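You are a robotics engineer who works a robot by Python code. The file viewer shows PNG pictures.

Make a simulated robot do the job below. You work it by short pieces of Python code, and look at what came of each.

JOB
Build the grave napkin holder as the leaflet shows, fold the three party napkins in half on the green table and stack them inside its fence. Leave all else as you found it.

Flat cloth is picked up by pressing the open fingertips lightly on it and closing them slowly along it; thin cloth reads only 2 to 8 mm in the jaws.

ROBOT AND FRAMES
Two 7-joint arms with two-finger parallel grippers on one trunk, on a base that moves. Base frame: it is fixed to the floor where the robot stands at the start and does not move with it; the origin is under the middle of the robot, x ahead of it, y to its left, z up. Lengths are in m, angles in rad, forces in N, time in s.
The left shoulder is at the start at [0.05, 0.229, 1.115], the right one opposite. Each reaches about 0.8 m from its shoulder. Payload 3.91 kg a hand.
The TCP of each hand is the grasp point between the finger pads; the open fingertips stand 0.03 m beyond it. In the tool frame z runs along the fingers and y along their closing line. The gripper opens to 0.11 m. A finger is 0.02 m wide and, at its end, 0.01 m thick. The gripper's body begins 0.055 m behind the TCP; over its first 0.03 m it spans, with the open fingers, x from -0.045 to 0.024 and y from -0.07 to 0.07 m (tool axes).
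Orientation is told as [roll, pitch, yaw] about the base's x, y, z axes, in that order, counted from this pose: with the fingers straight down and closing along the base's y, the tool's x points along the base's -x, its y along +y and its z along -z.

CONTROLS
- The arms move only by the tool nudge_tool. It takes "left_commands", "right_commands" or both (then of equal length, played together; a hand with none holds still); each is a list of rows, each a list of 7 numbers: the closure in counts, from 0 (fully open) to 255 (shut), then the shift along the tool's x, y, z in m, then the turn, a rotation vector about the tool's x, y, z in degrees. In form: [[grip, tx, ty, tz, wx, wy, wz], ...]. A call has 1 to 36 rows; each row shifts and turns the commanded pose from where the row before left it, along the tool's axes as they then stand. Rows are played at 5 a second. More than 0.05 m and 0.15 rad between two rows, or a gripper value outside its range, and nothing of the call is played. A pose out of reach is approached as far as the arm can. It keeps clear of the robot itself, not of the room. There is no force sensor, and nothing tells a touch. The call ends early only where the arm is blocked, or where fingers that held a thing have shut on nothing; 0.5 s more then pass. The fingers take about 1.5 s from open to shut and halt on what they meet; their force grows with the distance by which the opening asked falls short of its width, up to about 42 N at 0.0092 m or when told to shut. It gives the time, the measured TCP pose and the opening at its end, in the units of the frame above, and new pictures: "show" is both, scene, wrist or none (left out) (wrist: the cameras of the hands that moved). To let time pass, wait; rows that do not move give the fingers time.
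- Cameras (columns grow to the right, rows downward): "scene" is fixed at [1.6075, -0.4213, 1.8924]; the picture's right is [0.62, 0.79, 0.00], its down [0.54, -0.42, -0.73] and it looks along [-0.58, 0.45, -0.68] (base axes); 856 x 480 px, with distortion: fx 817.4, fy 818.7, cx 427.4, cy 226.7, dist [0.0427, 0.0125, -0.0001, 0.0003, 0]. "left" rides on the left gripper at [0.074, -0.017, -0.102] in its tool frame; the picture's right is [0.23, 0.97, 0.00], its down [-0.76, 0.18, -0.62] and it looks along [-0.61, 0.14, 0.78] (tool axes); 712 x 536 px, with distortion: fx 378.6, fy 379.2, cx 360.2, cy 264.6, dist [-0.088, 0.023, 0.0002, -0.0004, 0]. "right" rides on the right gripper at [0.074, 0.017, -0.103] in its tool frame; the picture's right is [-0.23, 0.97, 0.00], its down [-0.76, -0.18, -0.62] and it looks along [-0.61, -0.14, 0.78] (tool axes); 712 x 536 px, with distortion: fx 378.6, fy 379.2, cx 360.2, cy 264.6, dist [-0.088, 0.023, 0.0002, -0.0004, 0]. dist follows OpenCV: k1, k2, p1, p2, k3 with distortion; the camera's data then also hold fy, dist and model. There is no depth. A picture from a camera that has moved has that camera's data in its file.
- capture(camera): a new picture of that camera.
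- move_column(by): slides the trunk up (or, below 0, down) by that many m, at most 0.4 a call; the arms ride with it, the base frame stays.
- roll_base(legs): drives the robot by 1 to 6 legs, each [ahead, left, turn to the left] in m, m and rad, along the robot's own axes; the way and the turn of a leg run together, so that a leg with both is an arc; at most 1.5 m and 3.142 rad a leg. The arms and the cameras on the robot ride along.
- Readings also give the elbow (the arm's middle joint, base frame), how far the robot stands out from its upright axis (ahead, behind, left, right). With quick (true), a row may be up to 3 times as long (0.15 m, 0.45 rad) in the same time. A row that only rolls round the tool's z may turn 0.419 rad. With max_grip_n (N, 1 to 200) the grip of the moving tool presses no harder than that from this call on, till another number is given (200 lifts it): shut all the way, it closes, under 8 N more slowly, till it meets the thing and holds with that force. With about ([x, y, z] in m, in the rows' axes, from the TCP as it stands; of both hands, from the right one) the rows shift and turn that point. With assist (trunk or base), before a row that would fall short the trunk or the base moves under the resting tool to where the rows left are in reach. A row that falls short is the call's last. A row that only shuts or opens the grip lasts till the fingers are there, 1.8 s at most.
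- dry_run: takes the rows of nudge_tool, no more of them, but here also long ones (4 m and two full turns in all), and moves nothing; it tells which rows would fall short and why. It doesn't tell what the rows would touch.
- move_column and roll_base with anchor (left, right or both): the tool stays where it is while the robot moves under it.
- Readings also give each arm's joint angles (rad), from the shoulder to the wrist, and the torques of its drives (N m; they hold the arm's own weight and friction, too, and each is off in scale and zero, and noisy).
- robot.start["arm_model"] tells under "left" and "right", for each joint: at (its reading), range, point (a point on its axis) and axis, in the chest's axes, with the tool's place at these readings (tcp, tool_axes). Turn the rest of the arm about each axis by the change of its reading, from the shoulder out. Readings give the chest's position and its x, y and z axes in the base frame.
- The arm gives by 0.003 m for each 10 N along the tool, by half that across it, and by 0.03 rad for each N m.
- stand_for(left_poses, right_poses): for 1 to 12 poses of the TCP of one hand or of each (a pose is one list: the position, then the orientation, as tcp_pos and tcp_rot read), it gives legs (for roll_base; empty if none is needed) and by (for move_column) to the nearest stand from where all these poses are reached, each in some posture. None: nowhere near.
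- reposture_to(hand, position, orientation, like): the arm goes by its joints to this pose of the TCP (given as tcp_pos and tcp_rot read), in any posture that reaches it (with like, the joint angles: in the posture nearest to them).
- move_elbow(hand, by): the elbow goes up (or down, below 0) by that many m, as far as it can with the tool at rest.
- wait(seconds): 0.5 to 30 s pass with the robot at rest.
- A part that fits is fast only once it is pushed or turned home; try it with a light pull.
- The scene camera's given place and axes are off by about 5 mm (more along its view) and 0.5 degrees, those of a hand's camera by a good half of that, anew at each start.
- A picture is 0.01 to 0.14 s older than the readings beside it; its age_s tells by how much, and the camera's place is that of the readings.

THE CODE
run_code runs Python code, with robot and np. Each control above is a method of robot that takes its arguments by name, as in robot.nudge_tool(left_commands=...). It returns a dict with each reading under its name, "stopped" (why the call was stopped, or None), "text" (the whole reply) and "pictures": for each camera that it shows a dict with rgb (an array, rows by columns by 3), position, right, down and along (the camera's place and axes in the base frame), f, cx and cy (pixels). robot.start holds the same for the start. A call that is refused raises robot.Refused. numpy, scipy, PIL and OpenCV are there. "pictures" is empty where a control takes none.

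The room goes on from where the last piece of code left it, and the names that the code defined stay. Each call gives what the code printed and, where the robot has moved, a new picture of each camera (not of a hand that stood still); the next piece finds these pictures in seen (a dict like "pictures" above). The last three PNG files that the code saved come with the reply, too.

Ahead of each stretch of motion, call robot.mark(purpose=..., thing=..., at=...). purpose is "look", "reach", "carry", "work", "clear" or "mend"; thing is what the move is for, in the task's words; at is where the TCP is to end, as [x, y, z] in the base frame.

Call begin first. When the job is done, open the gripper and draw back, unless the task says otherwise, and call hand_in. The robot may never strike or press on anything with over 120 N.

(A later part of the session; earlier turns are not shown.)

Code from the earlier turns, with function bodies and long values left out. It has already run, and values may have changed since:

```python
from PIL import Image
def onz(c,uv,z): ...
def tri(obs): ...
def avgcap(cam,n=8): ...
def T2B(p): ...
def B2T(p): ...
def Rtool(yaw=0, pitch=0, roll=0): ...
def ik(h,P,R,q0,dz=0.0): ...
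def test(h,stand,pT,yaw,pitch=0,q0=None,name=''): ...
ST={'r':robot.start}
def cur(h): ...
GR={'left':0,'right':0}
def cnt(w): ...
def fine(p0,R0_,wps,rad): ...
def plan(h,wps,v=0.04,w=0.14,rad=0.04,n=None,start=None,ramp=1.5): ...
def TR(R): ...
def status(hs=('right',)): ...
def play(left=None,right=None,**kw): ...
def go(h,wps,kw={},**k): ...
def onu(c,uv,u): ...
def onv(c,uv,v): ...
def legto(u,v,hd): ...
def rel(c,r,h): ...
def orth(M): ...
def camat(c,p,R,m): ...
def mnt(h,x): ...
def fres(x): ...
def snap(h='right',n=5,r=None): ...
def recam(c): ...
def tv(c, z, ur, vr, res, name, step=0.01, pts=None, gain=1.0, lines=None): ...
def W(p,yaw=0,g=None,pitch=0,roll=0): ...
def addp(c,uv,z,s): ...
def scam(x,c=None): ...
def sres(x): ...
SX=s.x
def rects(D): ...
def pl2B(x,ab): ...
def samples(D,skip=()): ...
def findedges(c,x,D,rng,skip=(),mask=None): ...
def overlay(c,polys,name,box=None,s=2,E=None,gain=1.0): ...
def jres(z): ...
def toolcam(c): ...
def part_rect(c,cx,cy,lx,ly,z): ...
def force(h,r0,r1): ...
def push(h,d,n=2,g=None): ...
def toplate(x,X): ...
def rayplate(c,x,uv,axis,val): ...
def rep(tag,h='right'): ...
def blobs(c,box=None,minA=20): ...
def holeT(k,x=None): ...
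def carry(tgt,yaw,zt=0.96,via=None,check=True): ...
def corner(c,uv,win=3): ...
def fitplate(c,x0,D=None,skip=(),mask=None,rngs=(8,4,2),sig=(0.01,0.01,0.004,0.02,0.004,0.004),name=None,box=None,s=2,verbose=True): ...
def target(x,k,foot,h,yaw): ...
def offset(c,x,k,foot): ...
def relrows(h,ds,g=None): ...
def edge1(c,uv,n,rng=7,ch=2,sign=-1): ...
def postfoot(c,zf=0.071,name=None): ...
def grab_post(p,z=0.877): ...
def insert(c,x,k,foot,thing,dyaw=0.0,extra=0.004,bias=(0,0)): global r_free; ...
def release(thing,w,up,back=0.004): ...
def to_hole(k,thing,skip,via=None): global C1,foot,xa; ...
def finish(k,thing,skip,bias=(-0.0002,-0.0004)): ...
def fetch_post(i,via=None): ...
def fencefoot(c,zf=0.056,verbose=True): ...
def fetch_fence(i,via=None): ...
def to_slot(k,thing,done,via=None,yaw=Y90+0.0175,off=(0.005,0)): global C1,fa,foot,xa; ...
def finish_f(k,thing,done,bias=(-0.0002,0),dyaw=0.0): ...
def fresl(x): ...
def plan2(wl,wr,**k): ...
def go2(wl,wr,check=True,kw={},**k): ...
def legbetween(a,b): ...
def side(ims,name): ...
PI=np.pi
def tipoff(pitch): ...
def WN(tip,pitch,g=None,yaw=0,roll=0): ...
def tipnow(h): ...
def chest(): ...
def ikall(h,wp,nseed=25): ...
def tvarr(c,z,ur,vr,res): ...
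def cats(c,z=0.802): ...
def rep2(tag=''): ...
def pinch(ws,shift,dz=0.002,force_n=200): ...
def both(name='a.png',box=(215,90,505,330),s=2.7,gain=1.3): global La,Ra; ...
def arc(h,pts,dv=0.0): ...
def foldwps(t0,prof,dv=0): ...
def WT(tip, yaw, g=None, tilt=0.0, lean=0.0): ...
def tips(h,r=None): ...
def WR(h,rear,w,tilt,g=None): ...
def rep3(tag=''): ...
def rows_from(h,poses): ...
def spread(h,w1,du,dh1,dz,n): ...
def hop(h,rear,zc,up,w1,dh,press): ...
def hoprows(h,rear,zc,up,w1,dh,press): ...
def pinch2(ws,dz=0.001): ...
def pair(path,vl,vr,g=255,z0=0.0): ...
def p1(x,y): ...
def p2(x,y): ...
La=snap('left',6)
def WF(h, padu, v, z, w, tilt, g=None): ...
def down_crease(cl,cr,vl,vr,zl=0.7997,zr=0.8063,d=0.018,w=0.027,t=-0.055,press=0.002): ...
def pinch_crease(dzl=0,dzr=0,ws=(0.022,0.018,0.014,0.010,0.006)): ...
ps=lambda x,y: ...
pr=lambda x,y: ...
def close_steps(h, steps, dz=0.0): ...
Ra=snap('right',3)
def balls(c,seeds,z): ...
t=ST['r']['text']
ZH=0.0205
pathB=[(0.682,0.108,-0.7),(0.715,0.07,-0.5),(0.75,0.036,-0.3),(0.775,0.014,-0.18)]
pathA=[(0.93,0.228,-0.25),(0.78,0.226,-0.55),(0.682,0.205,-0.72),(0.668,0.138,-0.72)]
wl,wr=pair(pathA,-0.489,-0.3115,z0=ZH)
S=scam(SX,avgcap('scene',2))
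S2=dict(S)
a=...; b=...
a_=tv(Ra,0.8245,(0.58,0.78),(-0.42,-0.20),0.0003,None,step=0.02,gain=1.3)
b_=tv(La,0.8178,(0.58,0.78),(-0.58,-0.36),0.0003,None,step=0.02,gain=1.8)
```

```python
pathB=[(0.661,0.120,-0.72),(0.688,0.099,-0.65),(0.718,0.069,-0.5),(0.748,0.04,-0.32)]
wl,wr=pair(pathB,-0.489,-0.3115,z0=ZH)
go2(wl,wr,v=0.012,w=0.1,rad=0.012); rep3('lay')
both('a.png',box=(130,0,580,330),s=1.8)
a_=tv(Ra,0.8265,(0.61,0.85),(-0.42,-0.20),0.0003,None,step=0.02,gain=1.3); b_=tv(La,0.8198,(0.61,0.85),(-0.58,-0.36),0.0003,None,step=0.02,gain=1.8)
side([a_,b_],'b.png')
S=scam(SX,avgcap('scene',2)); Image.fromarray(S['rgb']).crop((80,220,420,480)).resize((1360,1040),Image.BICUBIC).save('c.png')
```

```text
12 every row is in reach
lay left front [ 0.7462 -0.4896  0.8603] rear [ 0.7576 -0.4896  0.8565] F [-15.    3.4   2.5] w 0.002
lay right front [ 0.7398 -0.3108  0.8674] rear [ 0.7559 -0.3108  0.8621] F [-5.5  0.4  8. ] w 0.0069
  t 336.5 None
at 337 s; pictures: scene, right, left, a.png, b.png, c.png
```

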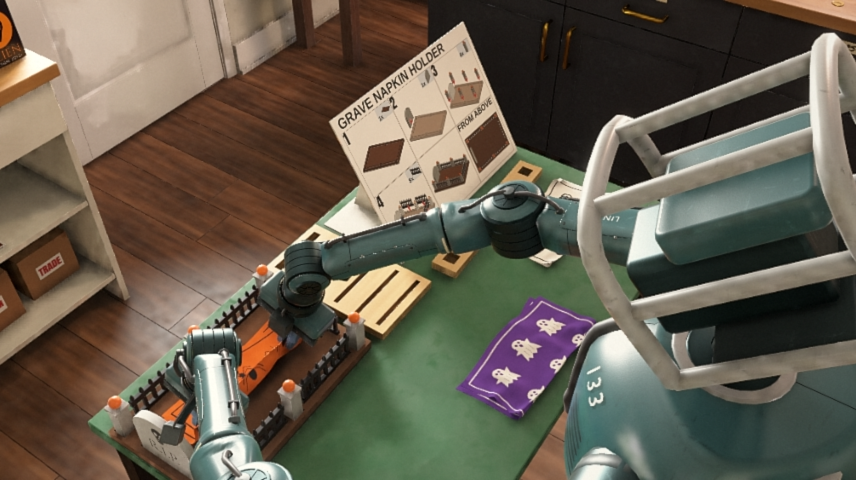

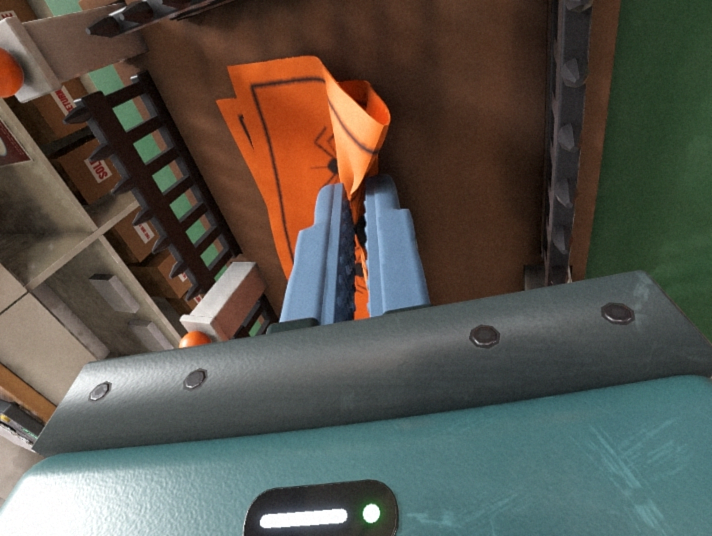

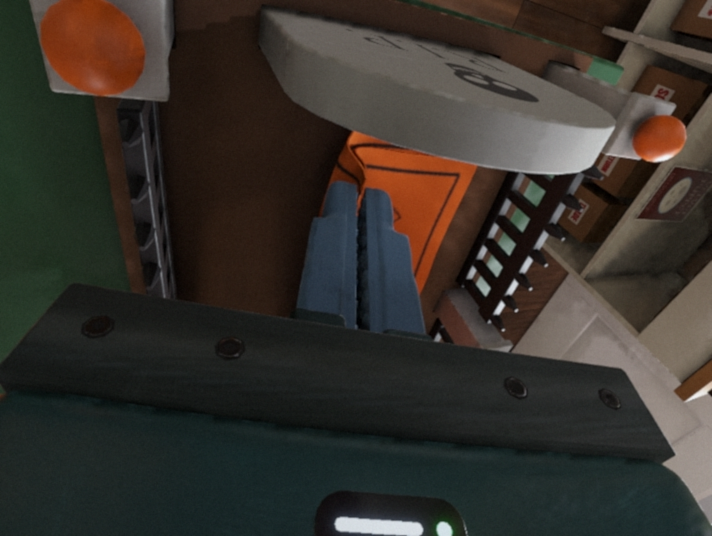

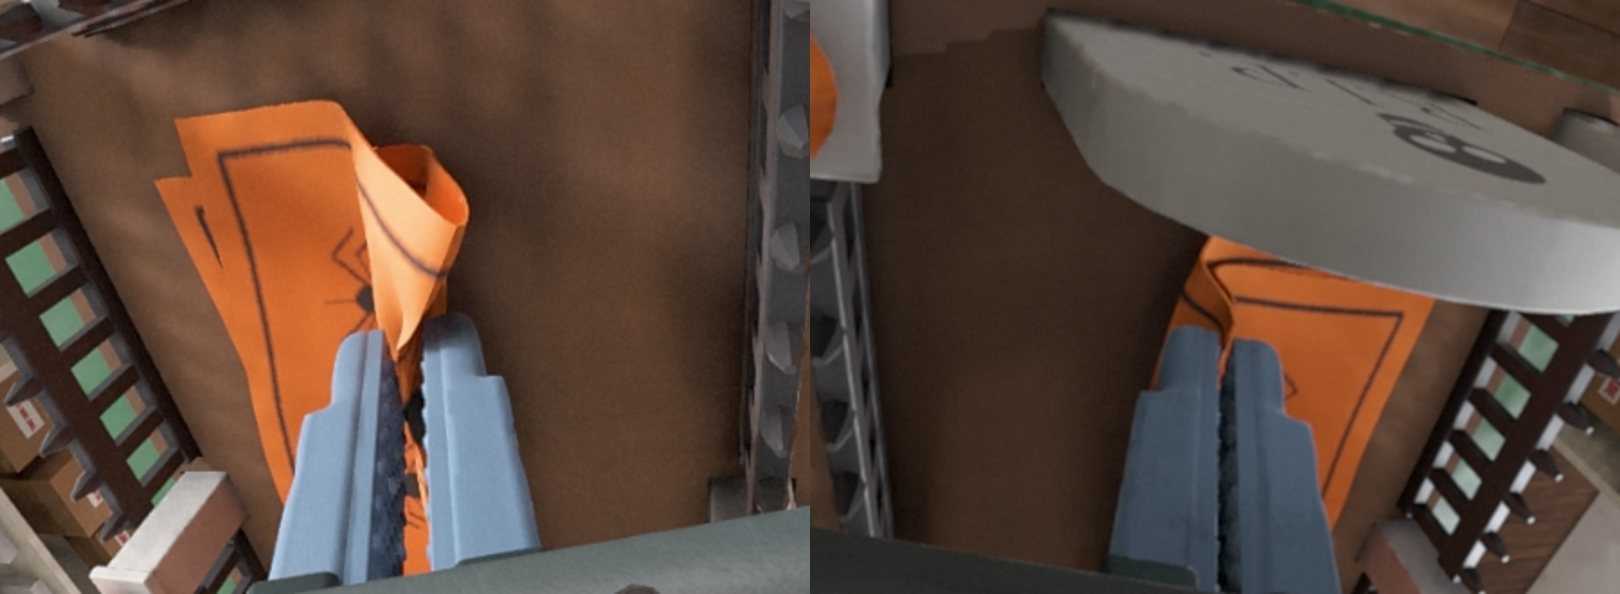

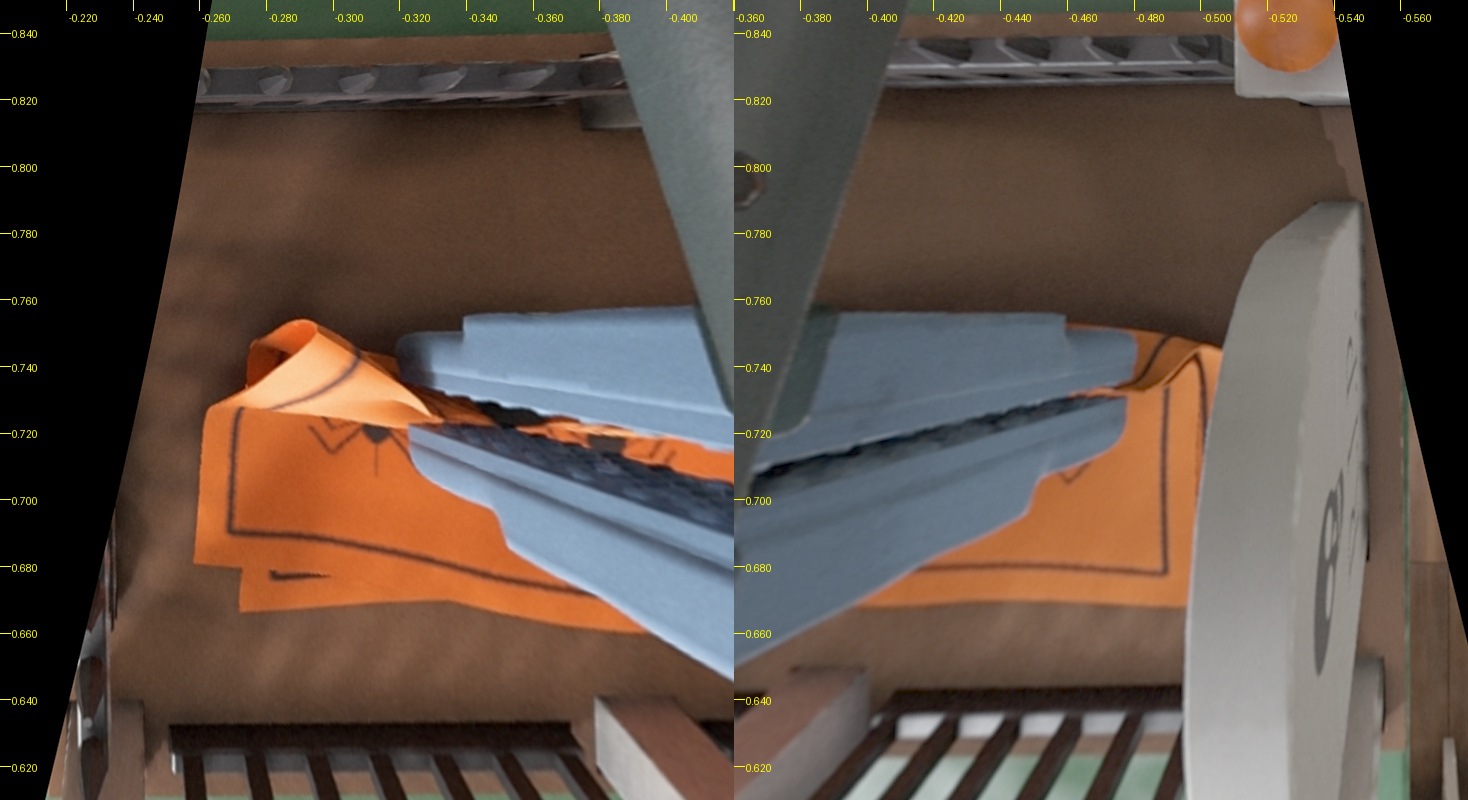

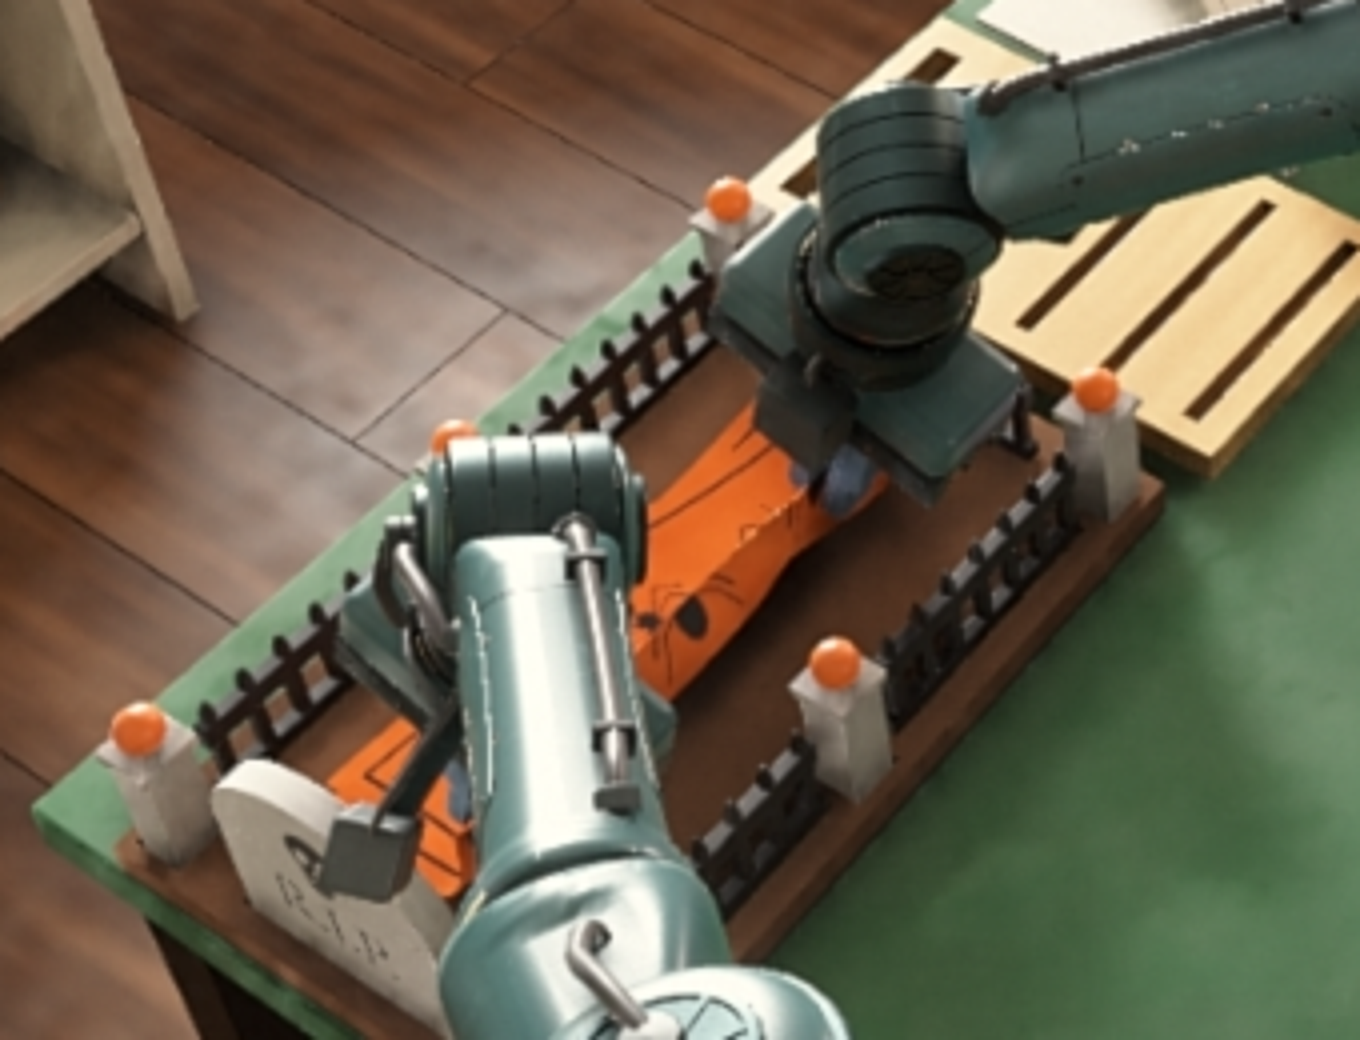

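```python
wl,wr=pair([(0.767,0.024,-0.24),(0.777,0.014,-0.18)],-0.489,-0.3115,z0=ZH)
go2(wl,wr,v=0.012,w=0.1,rad=0.008); rep3('laid')
robot.mark(purpose='clear',thing='folded orange party napkin',at=list(map(float,T2B([0.79,-0.3115,0.965]))))
gl,gr=cnt(0.014),cnt(0.017)
play(left=[[gl,0,0,0,0,0,0]],right=[[gr,0,0,0,0,0,0]]); rep3('open')
wl,_=pair([(0.777,0.05,-0.18),(0.78,0.115,-0.18)],-0.489,-0.3115,g=gl,z0=ZH); _,wr=pair([(0.777,0.05,-0.18),(0.78,0.115,-0.18)],-0.489,-0.3115,g=gr,z0=ZH)
go2(wl,wr,v=0.02,w=0.1,rad=0.008); rep3('up')
both('a.png',box=(130,0,580,330),s=1.8)
a_=tv(Ra,0.8265,(0.61,0.85),(-0.44,-0.22),0.0003,None,step=0.02,gain=1.3); b_=tv(La,0.8198,(0.61,0.85),(-0.58,-0.36),0.0003,None,step=0.02,gain=1.8)
side([a_,b_],'b.png')
S=scam(SX,avgcap('scene',2)); Image.fromarray(S['rgb']).crop((80,220,420,480)).resize((1360,1040),Image.BICUBIC).save('c.png')
```

```text
5 every row is in reach
laid left front [ 0.7751 -0.4883  0.8334] rear [ 0.7869 -0.4883  0.8313] F [-15.8   3.3   1.1] w 0.002
laid right front [ 0.7691 -0.3116  0.8404] rear [ 0.7857 -0.3116  0.8375] F [-16.3  -4.2   1.9] w 0.0069
  t 338.1 None
open left front [ 0.7696 -0.4882  0.8342] rear [ 0.7932 -0.4882  0.83  ] F [-13.2   1.4   3.4] w 0.0139
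open right front [ 0.7639 -0.3118  0.8413] rear [ 0.7907 -0.3117  0.8366] F [-11.   -1.7   4.1] w 0.0172
  t 338.6 None
7 every row is in reach
up left front [ 0.7724 -0.4892  0.9357] rear [ 0.7959 -0.4893  0.9313] F [-13.7   2.2   6.1] w 0.0139
up right front [ 0.7666 -0.3114  0.9431] rear [ 0.7934 -0.3115  0.9382] F [-8.4 -0.7  8.3] w 0.0172
  t 340.4 None
at 340 s; pictures: scene, right, left, a.png, b.png, c.png
```

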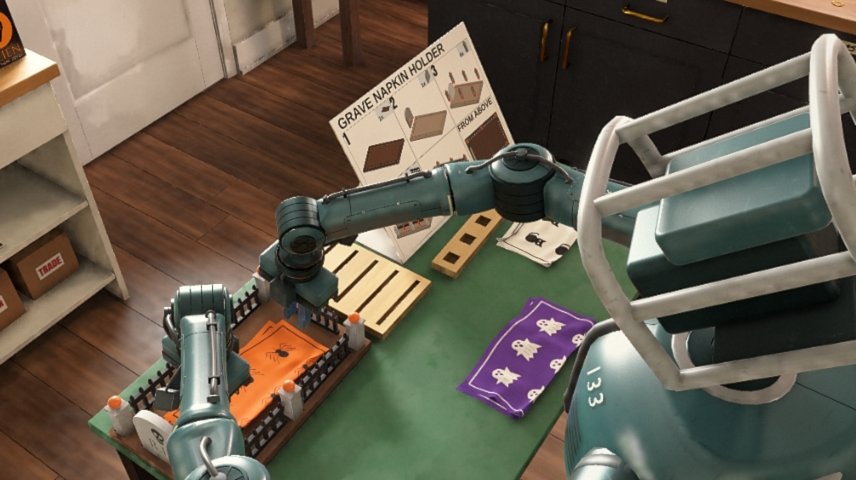

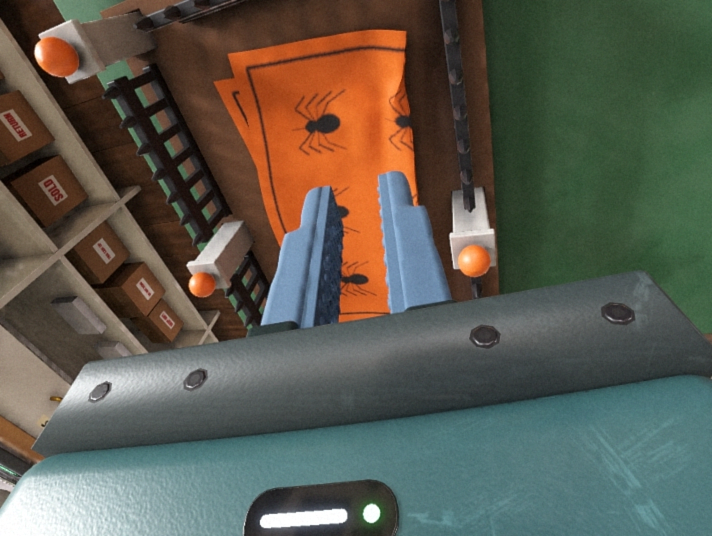

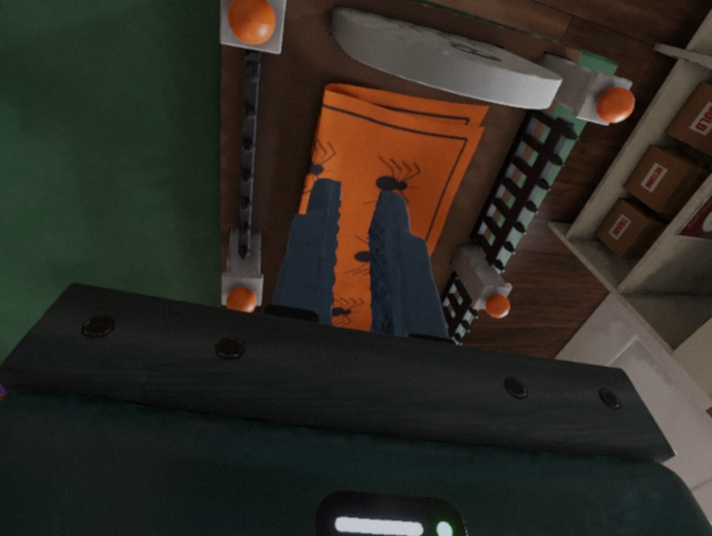

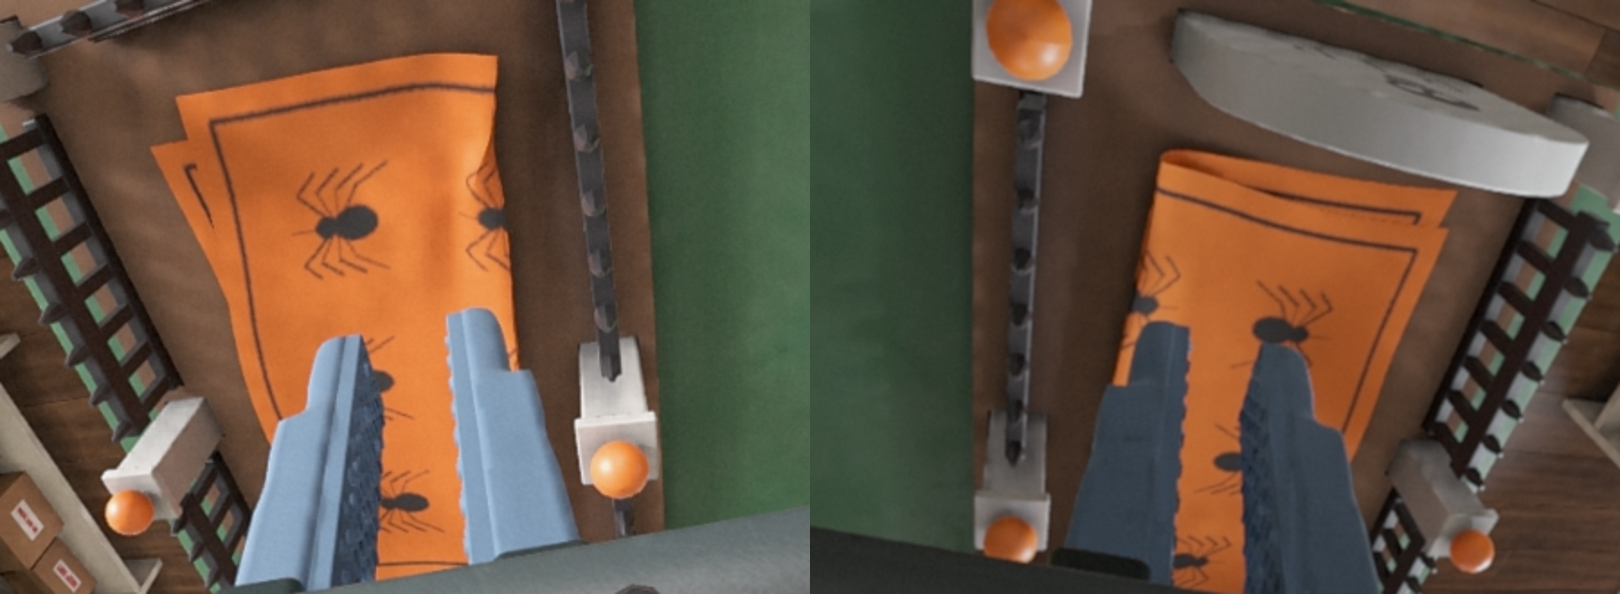

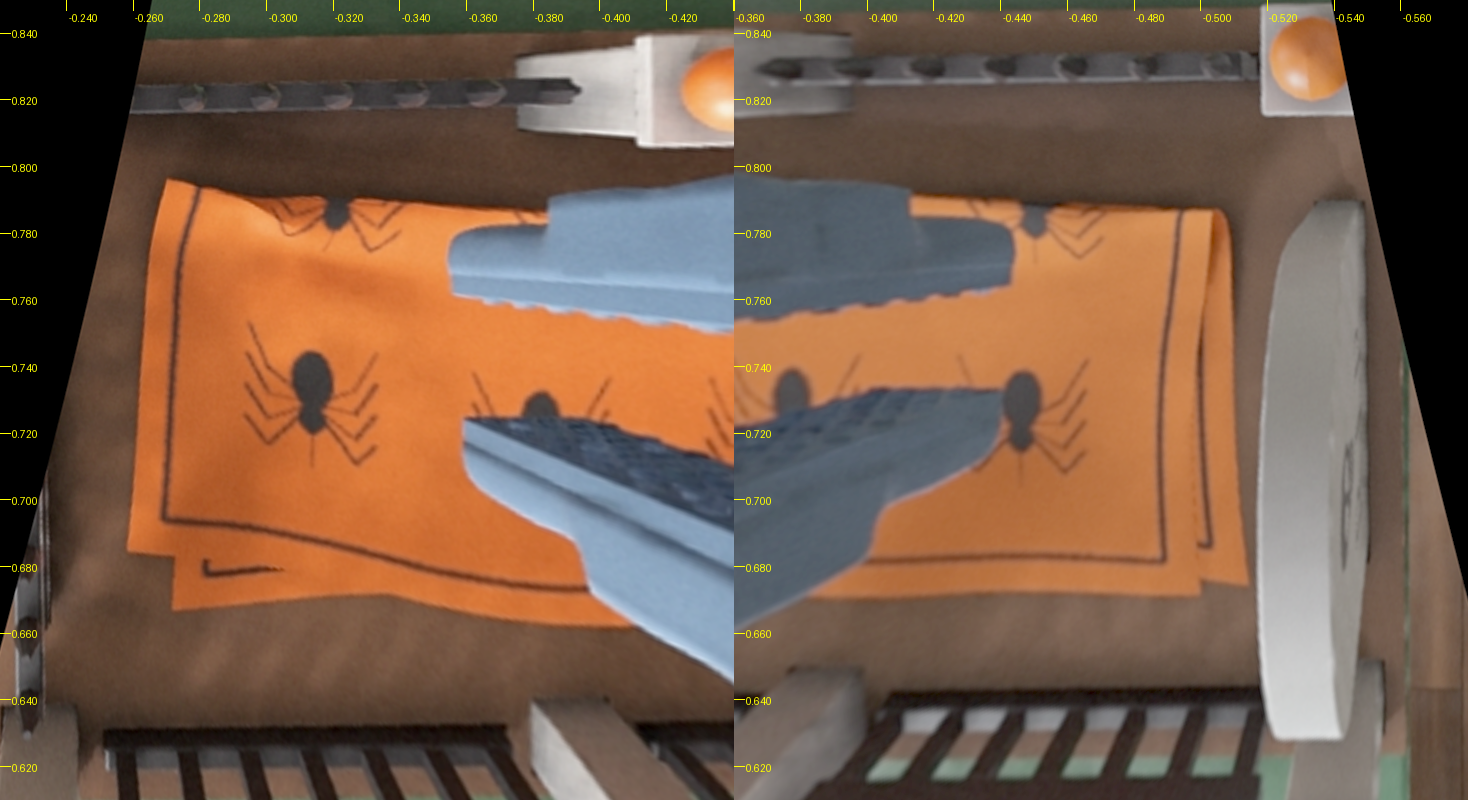

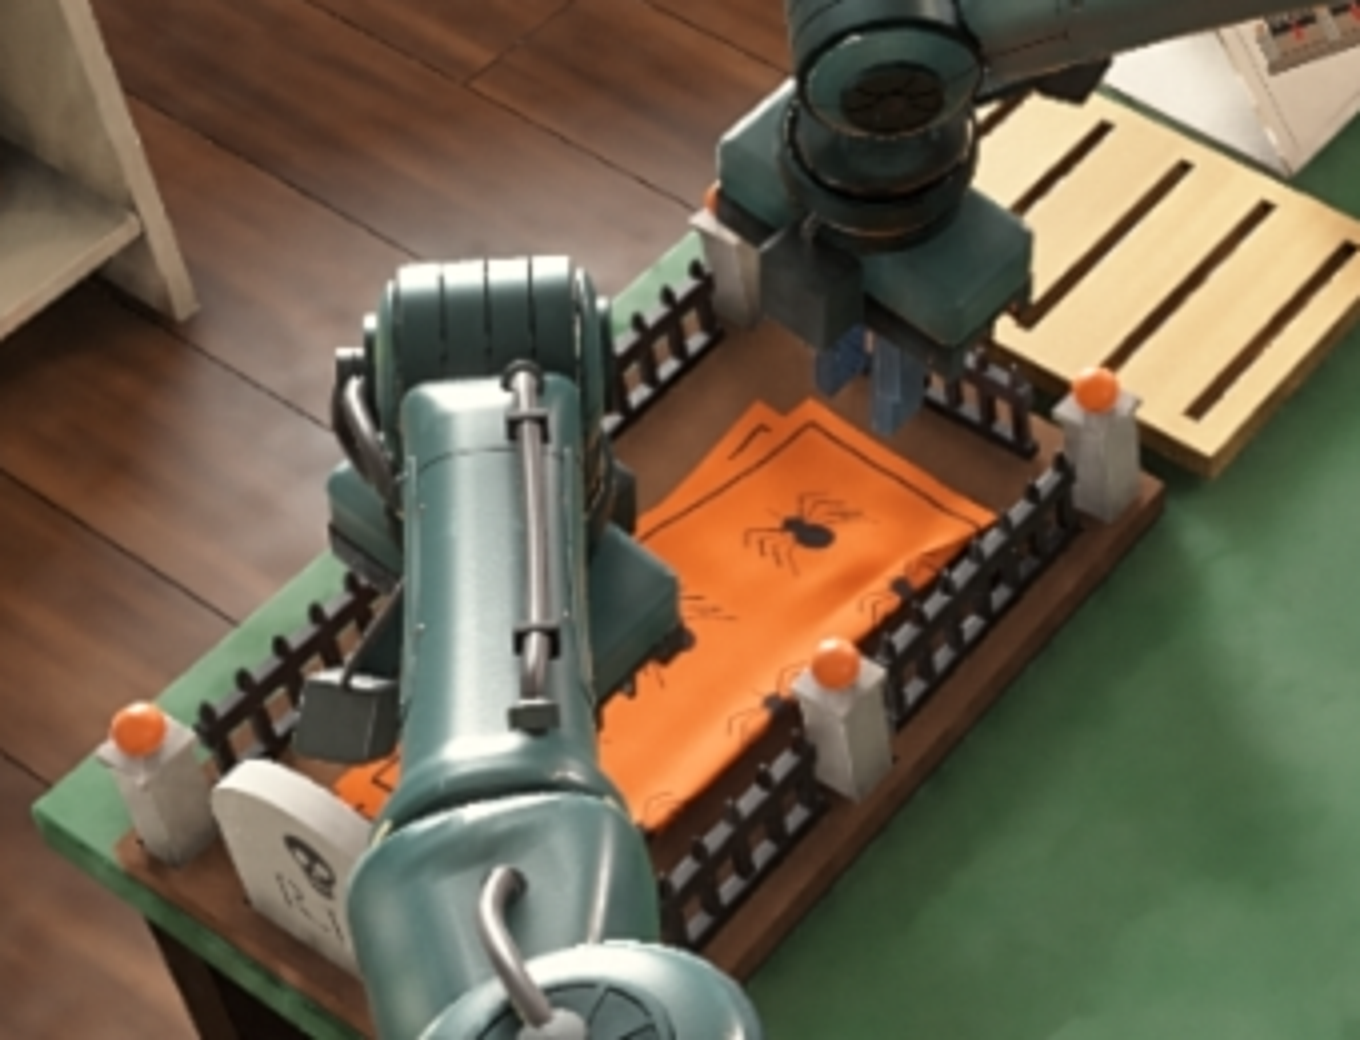

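```python
robot.mark(purpose='mend',thing='skewed top layer of the orange napkin in the holder',at=list(map(float,T2B([0.745,-0.295,0.858]))))
wr=[WT((0.756,-0.292,0.88),PI/2,255,tilt=-0.23),WT((0.752,-0.288,0.835),PI/2,255,tilt=-0.23)]
b=plan('right',wr,v=0.022,w=0.1,rad=0.015)
b+=[[255]+r_[1:] for r_ in relrows('right',[(0,0,-0.005),(0,0,-0.003)])]
test_=b+[[255]+r_[1:] for r_ in relrows('right',[(-0.014,-0.006,0)])]
t=robot.dry_run(right_commands=test_)['text']; print(t); assert 'every row' in t
play(right=b); rep3('down')
Ra=snap('right',3); Image.fromarray(Ra['rgb']).crop((130,0,640,330)).resize((1275,825),Image.BICUBIC).save('a.png')
```

```text
right hand would fall short: row 10 (row 10: the arm is stretched; short by 0.008 m and 0.0 rad; the last pose is in reach with the trunk moved by -0.05 m; with assist the robot looks for a place from which the rows are in reach)
Traceback (most recent call last):
  File "code124", line 7, in <module>
    t=robot.dry_run(right_commands=test_)['text']; print(t); assert 'every row' in t
                                                                    ^^^^^^^^^^^^^^^^
AssertionError
at 340 s; pictures: scene
```

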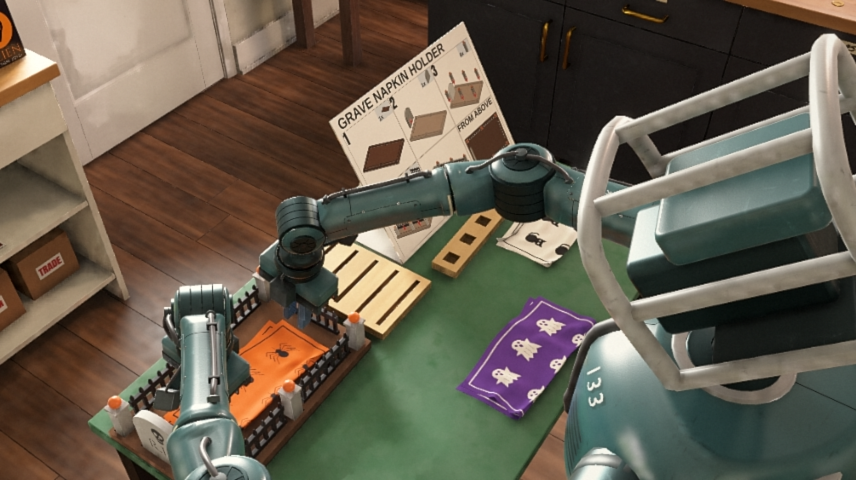

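```python
tl=-0.26
wr=[WT((0.763,-0.290,0.88),PI/2,255,tilt=tl),WT((0.759,-0.286,0.835),PI/2,255,tilt=tl)]
b=plan('right',wr,v=0.022,w=0.1,rad=0.015)
Rf=wr[-1][1]
rel=lambda ds:[[255]+list(map(float,Rf.T@T2B(d)))+[0,0,0] for d in ds]
b+=rel([(0,0,-0.005),(0,0,-0.003)])
t=robot.dry_run(right_commands=b+rel([(-0.014,-0.006,-0.002)]))['text']; print(t); assert 'every row' in t
play(right=b); rep3('down')
Ra=snap('right',3); Image.fromarray(Ra['rgb']).crop((130,0,640,330)).resize((1275,825),Image.BICUBIC).save('a.png')
tv(Ra,0.8265,(0.61,0.85),(-0.42,-0.22),0.0003,'b.png',step=0.02,gain=1.3)
```

```text
every row is in reach
down left front [ 0.7724 -0.4893  0.9359] rear [ 0.7959 -0.4893  0.9315] F [-13.5   2.9   5.2] w 0.0139
down right front [ 0.7534 -0.2864  0.8298] rear [ 0.7631 -0.2864  0.8271] F [-16.7  -4.3  -3.9] w 0.0
  t 342.5 None
at 343 s; pictures: scene, right, a.png, b.png
```

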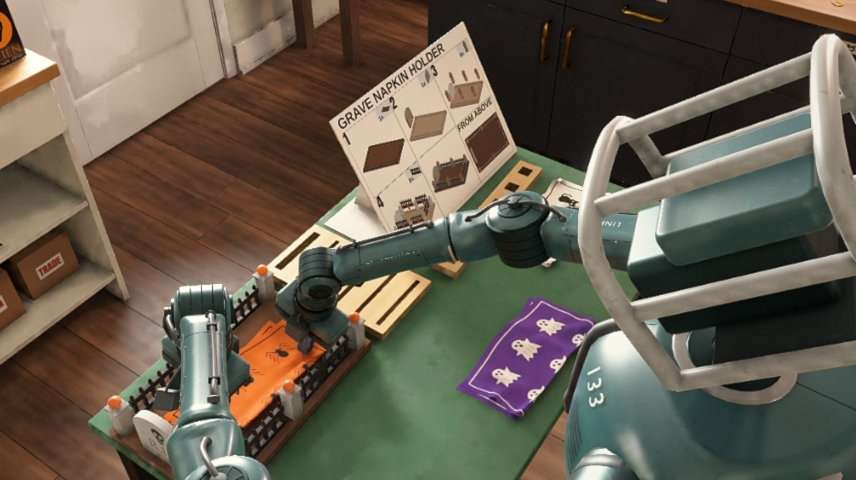

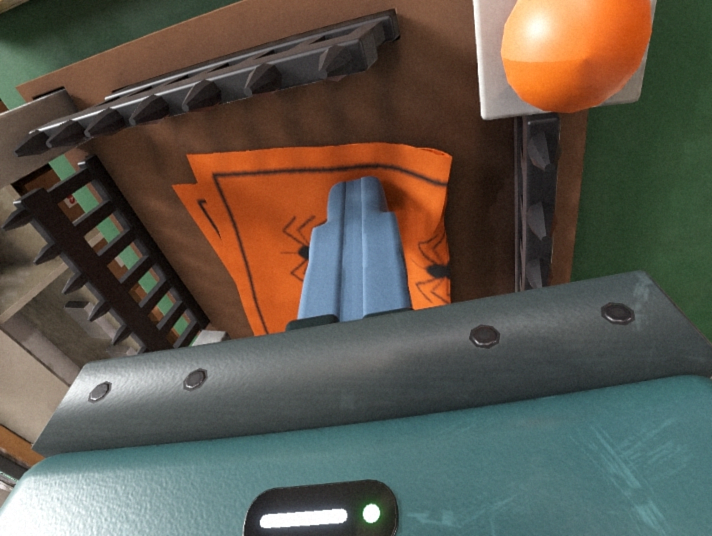

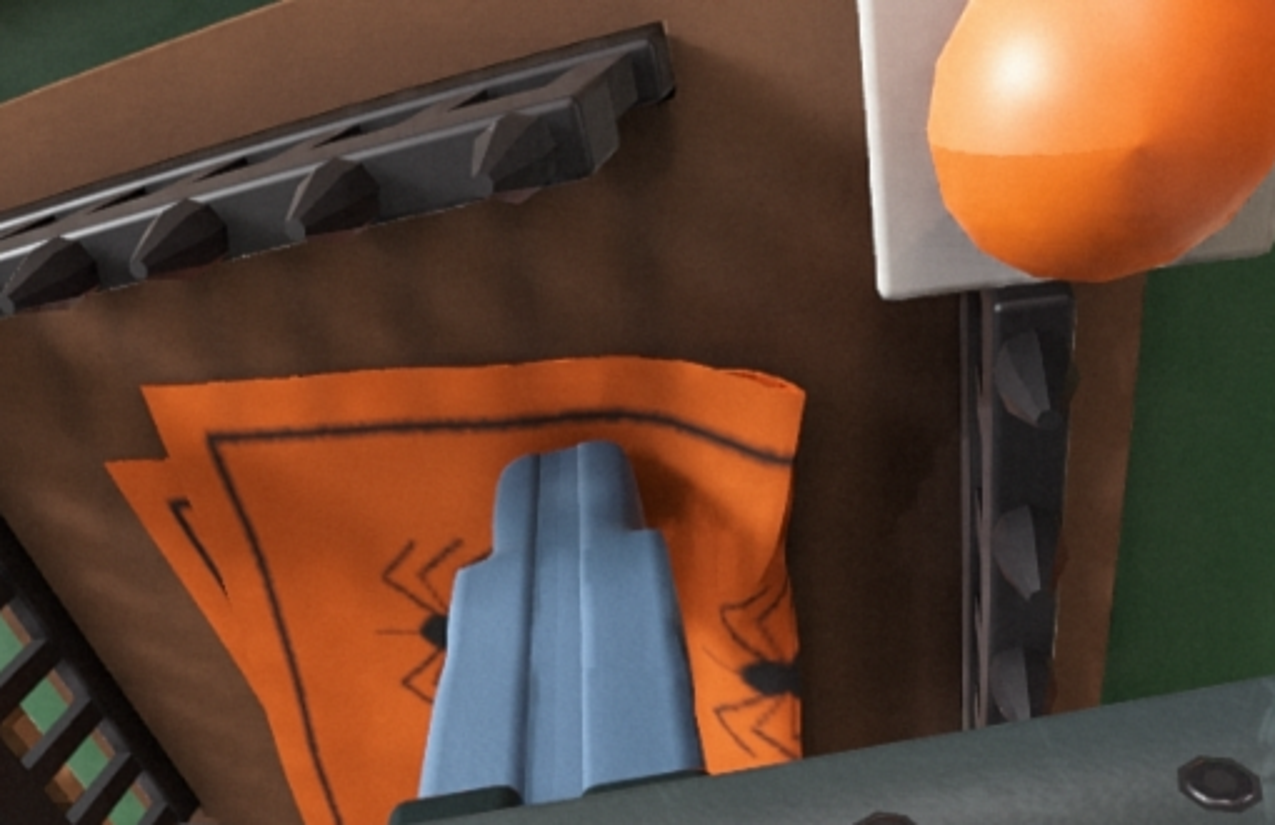

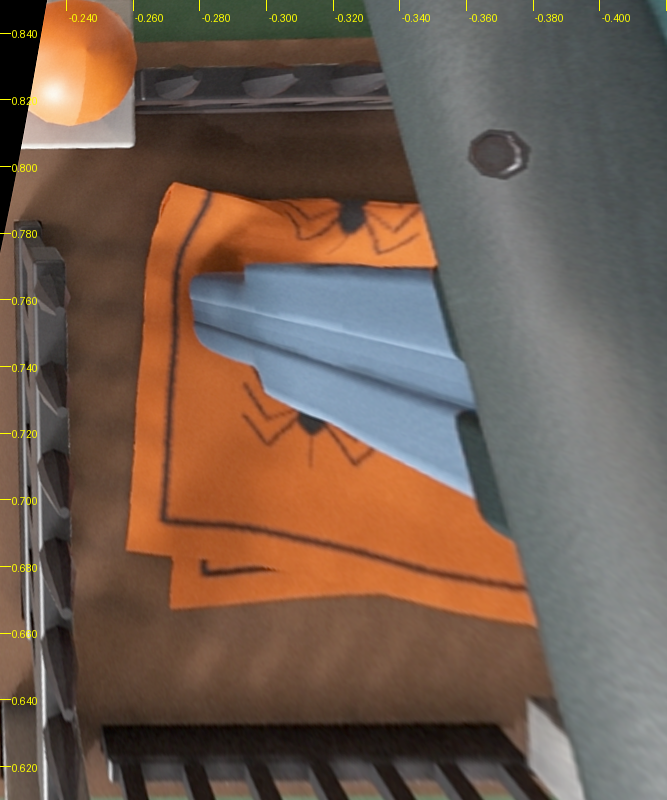

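```python
play(right=rel([(-0.002,-0.001,-0.0005),(-0.004,-0.002,0),(-0.004,-0.002,0),(-0.003,-0.001,0)])); rep3('slide')
Ra=snap('right',3); Image.fromarray(Ra['rgb']).crop((130,0,640,330)).resize((1275,825),Image.BICUBIC).save('a.png')
tv(Ra,0.8265,(0.61,0.85),(-0.42,-0.22),0.0003,'b.png',step=0.02,gain=1.3)
```

```text
slide left front [ 0.7725 -0.4892  0.9358] rear [ 0.796  -0.4893  0.9314] F [-14.4   2.9   5.5] w 0.0139
slide right front [ 0.7407 -0.2928  0.8294] rear [ 0.7503 -0.2928  0.8268] F [-19.7  -4.8  -5.7] w 0.0
  t 343.7 None
at 344 s; pictures: scene, right, a.png, b.png
```

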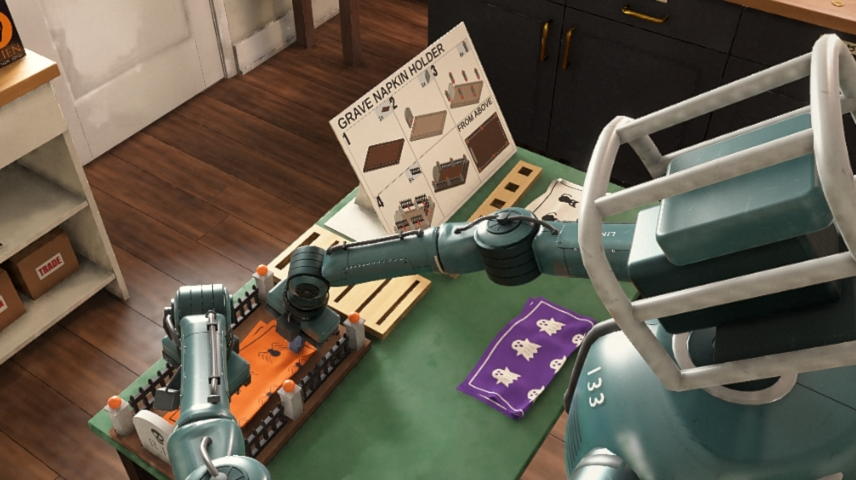

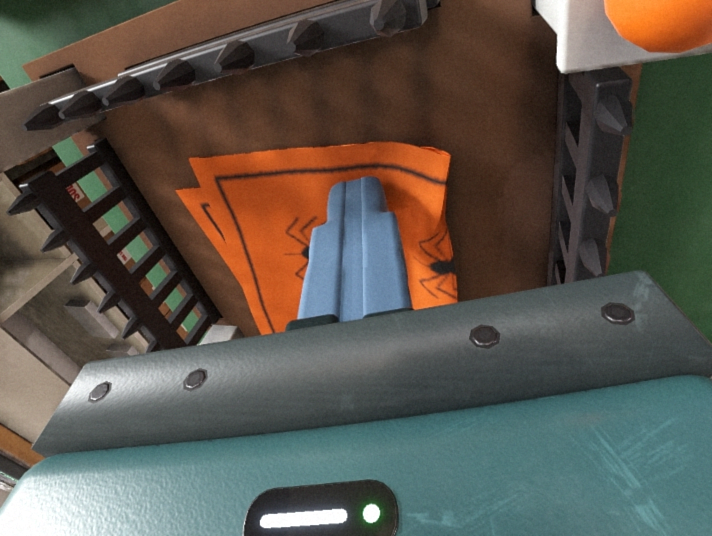

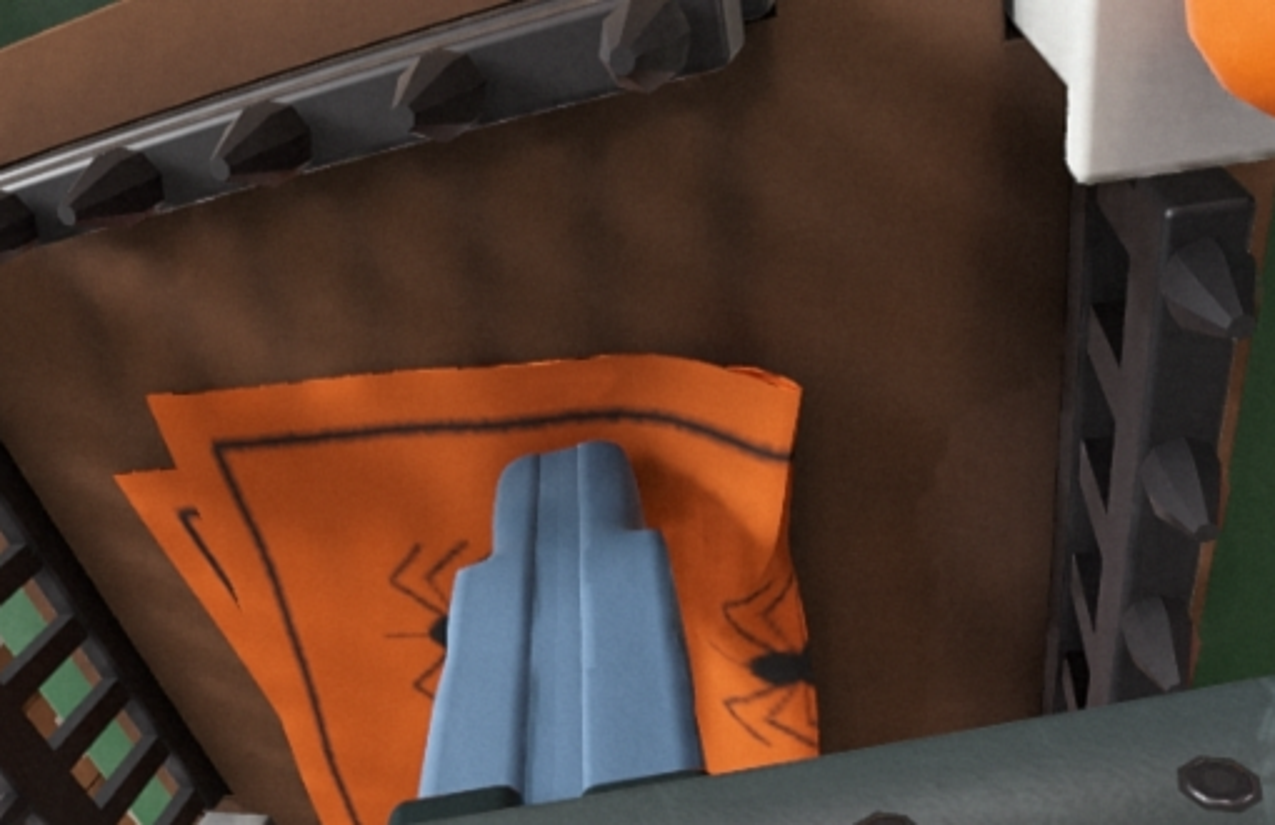

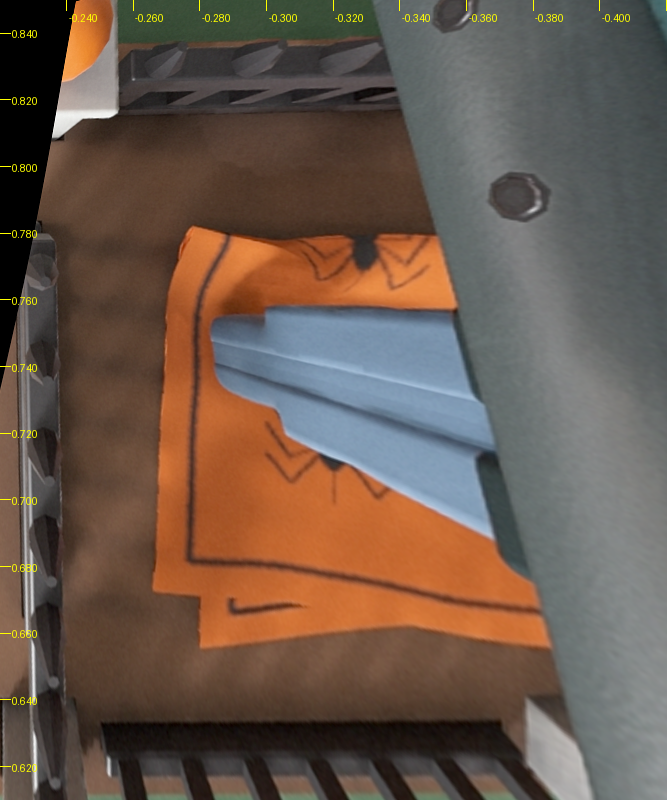

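```python
robot.mark(purpose='reach',thing='folded purple party napkin',at=list(map(float,T2B([1.115,0.03,0.836]))))
g3=cnt(0.028)
wr=[WT((0.75,-0.293,0.87),PI/2,255,tilt=-0.26),WT((0.78,-0.285,0.94),PI/2,g3,tilt=-0.22),WT((0.93,-0.27,0.94),PI/2,g3,tilt=-0.12),WT((1.08,-0.262,0.865),PI/2,g3,tilt=-0.03)]
b=plan('right',wr,v=0.032,w=0.12,rad=0.03)
wl=[WT((0.93,-0.475,0.935),-PI/2,g3,tilt=-0.12),WT((1.08,-0.462,0.858),-PI/2,g3,tilt=-0.03)]
a=plan('left',wl,v=0.032,w=0.12,rad=0.03,n=len(b)-3); a=[[GR['left'],0,0,0,0,0,0]]*3+a
t=robot.dry_run(left_commands=a,right_commands=b)['text']; print(len(b),t); assert 'every row' in t
play(left=a,right=b); rep3('back')
S=scam(SX,avgcap('scene',4)); Image.fromarray(S['rgb']).crop((80,240,400,480)).resize((1280,960),Image.BICUBIC).save('c.png')
leg=legto(1.425,-0.068,PI); print(leg)
ST['r']=robot.roll_base(legs=[list(map(float,leg))]); status(('left','right')); r_free=ST['r']
both('a.png',box=(130,20,580,350),s=1.8)
a_=tv(Ra,0.807,(0.97,1.16),(-0.08,0.08),0.00025,None,step=0.01,gain=1.4); b_=tv(La,0.800,(0.97,1.16),(-0.22,-0.06),0.00025,None,step=0.01,gain=1.7)
side([a_,b_],'b.png')
```

```text
15 every row is in reach
back left front [ 1.0617 -0.461   0.8584] rear [ 1.0997 -0.4609  0.8572] F [-2.9  3.2  1.4] w 0.0281
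back right front [ 1.0619 -0.2613  0.8643] rear [ 1.1    -0.2612  0.8631] F [0.8 3.  2.8] w 0.0281
  t 347.1 None
[-0.021843701079166503, -0.2935695725335795, -0.0005350982499852108]
left T [ 1.1023 -0.1652  0.8886] rpy [ 0.033 -0.004  1.575] w 0.0281 elb [ 1.122 -0.457  1.152] q [1.276, 0.609, -1.824, 2.115, 1.101, -1.346, 0.026] tq [12.73, -0.28, 6.23, 0.71, -0.06, -0.16, 0.04]
right T [1.1027 0.0343 0.8939] rpy [-0.031  0.003 -1.57 ] w 0.0281 elb [1.117 0.323 1.165] q [1.33, 0.604, -1.866, 2.126, 1.131, -1.326, 0.042] tq [13.07, -1.51, 8.46, 0.27, 0.27, -0.29, -0.23]
t 350.4 chest [ 1.4242 -0.0665  1.2343] hd -3.140 stopped None
at 350 s; pictures: scene, right, left, c.png, a.png, b.png
```

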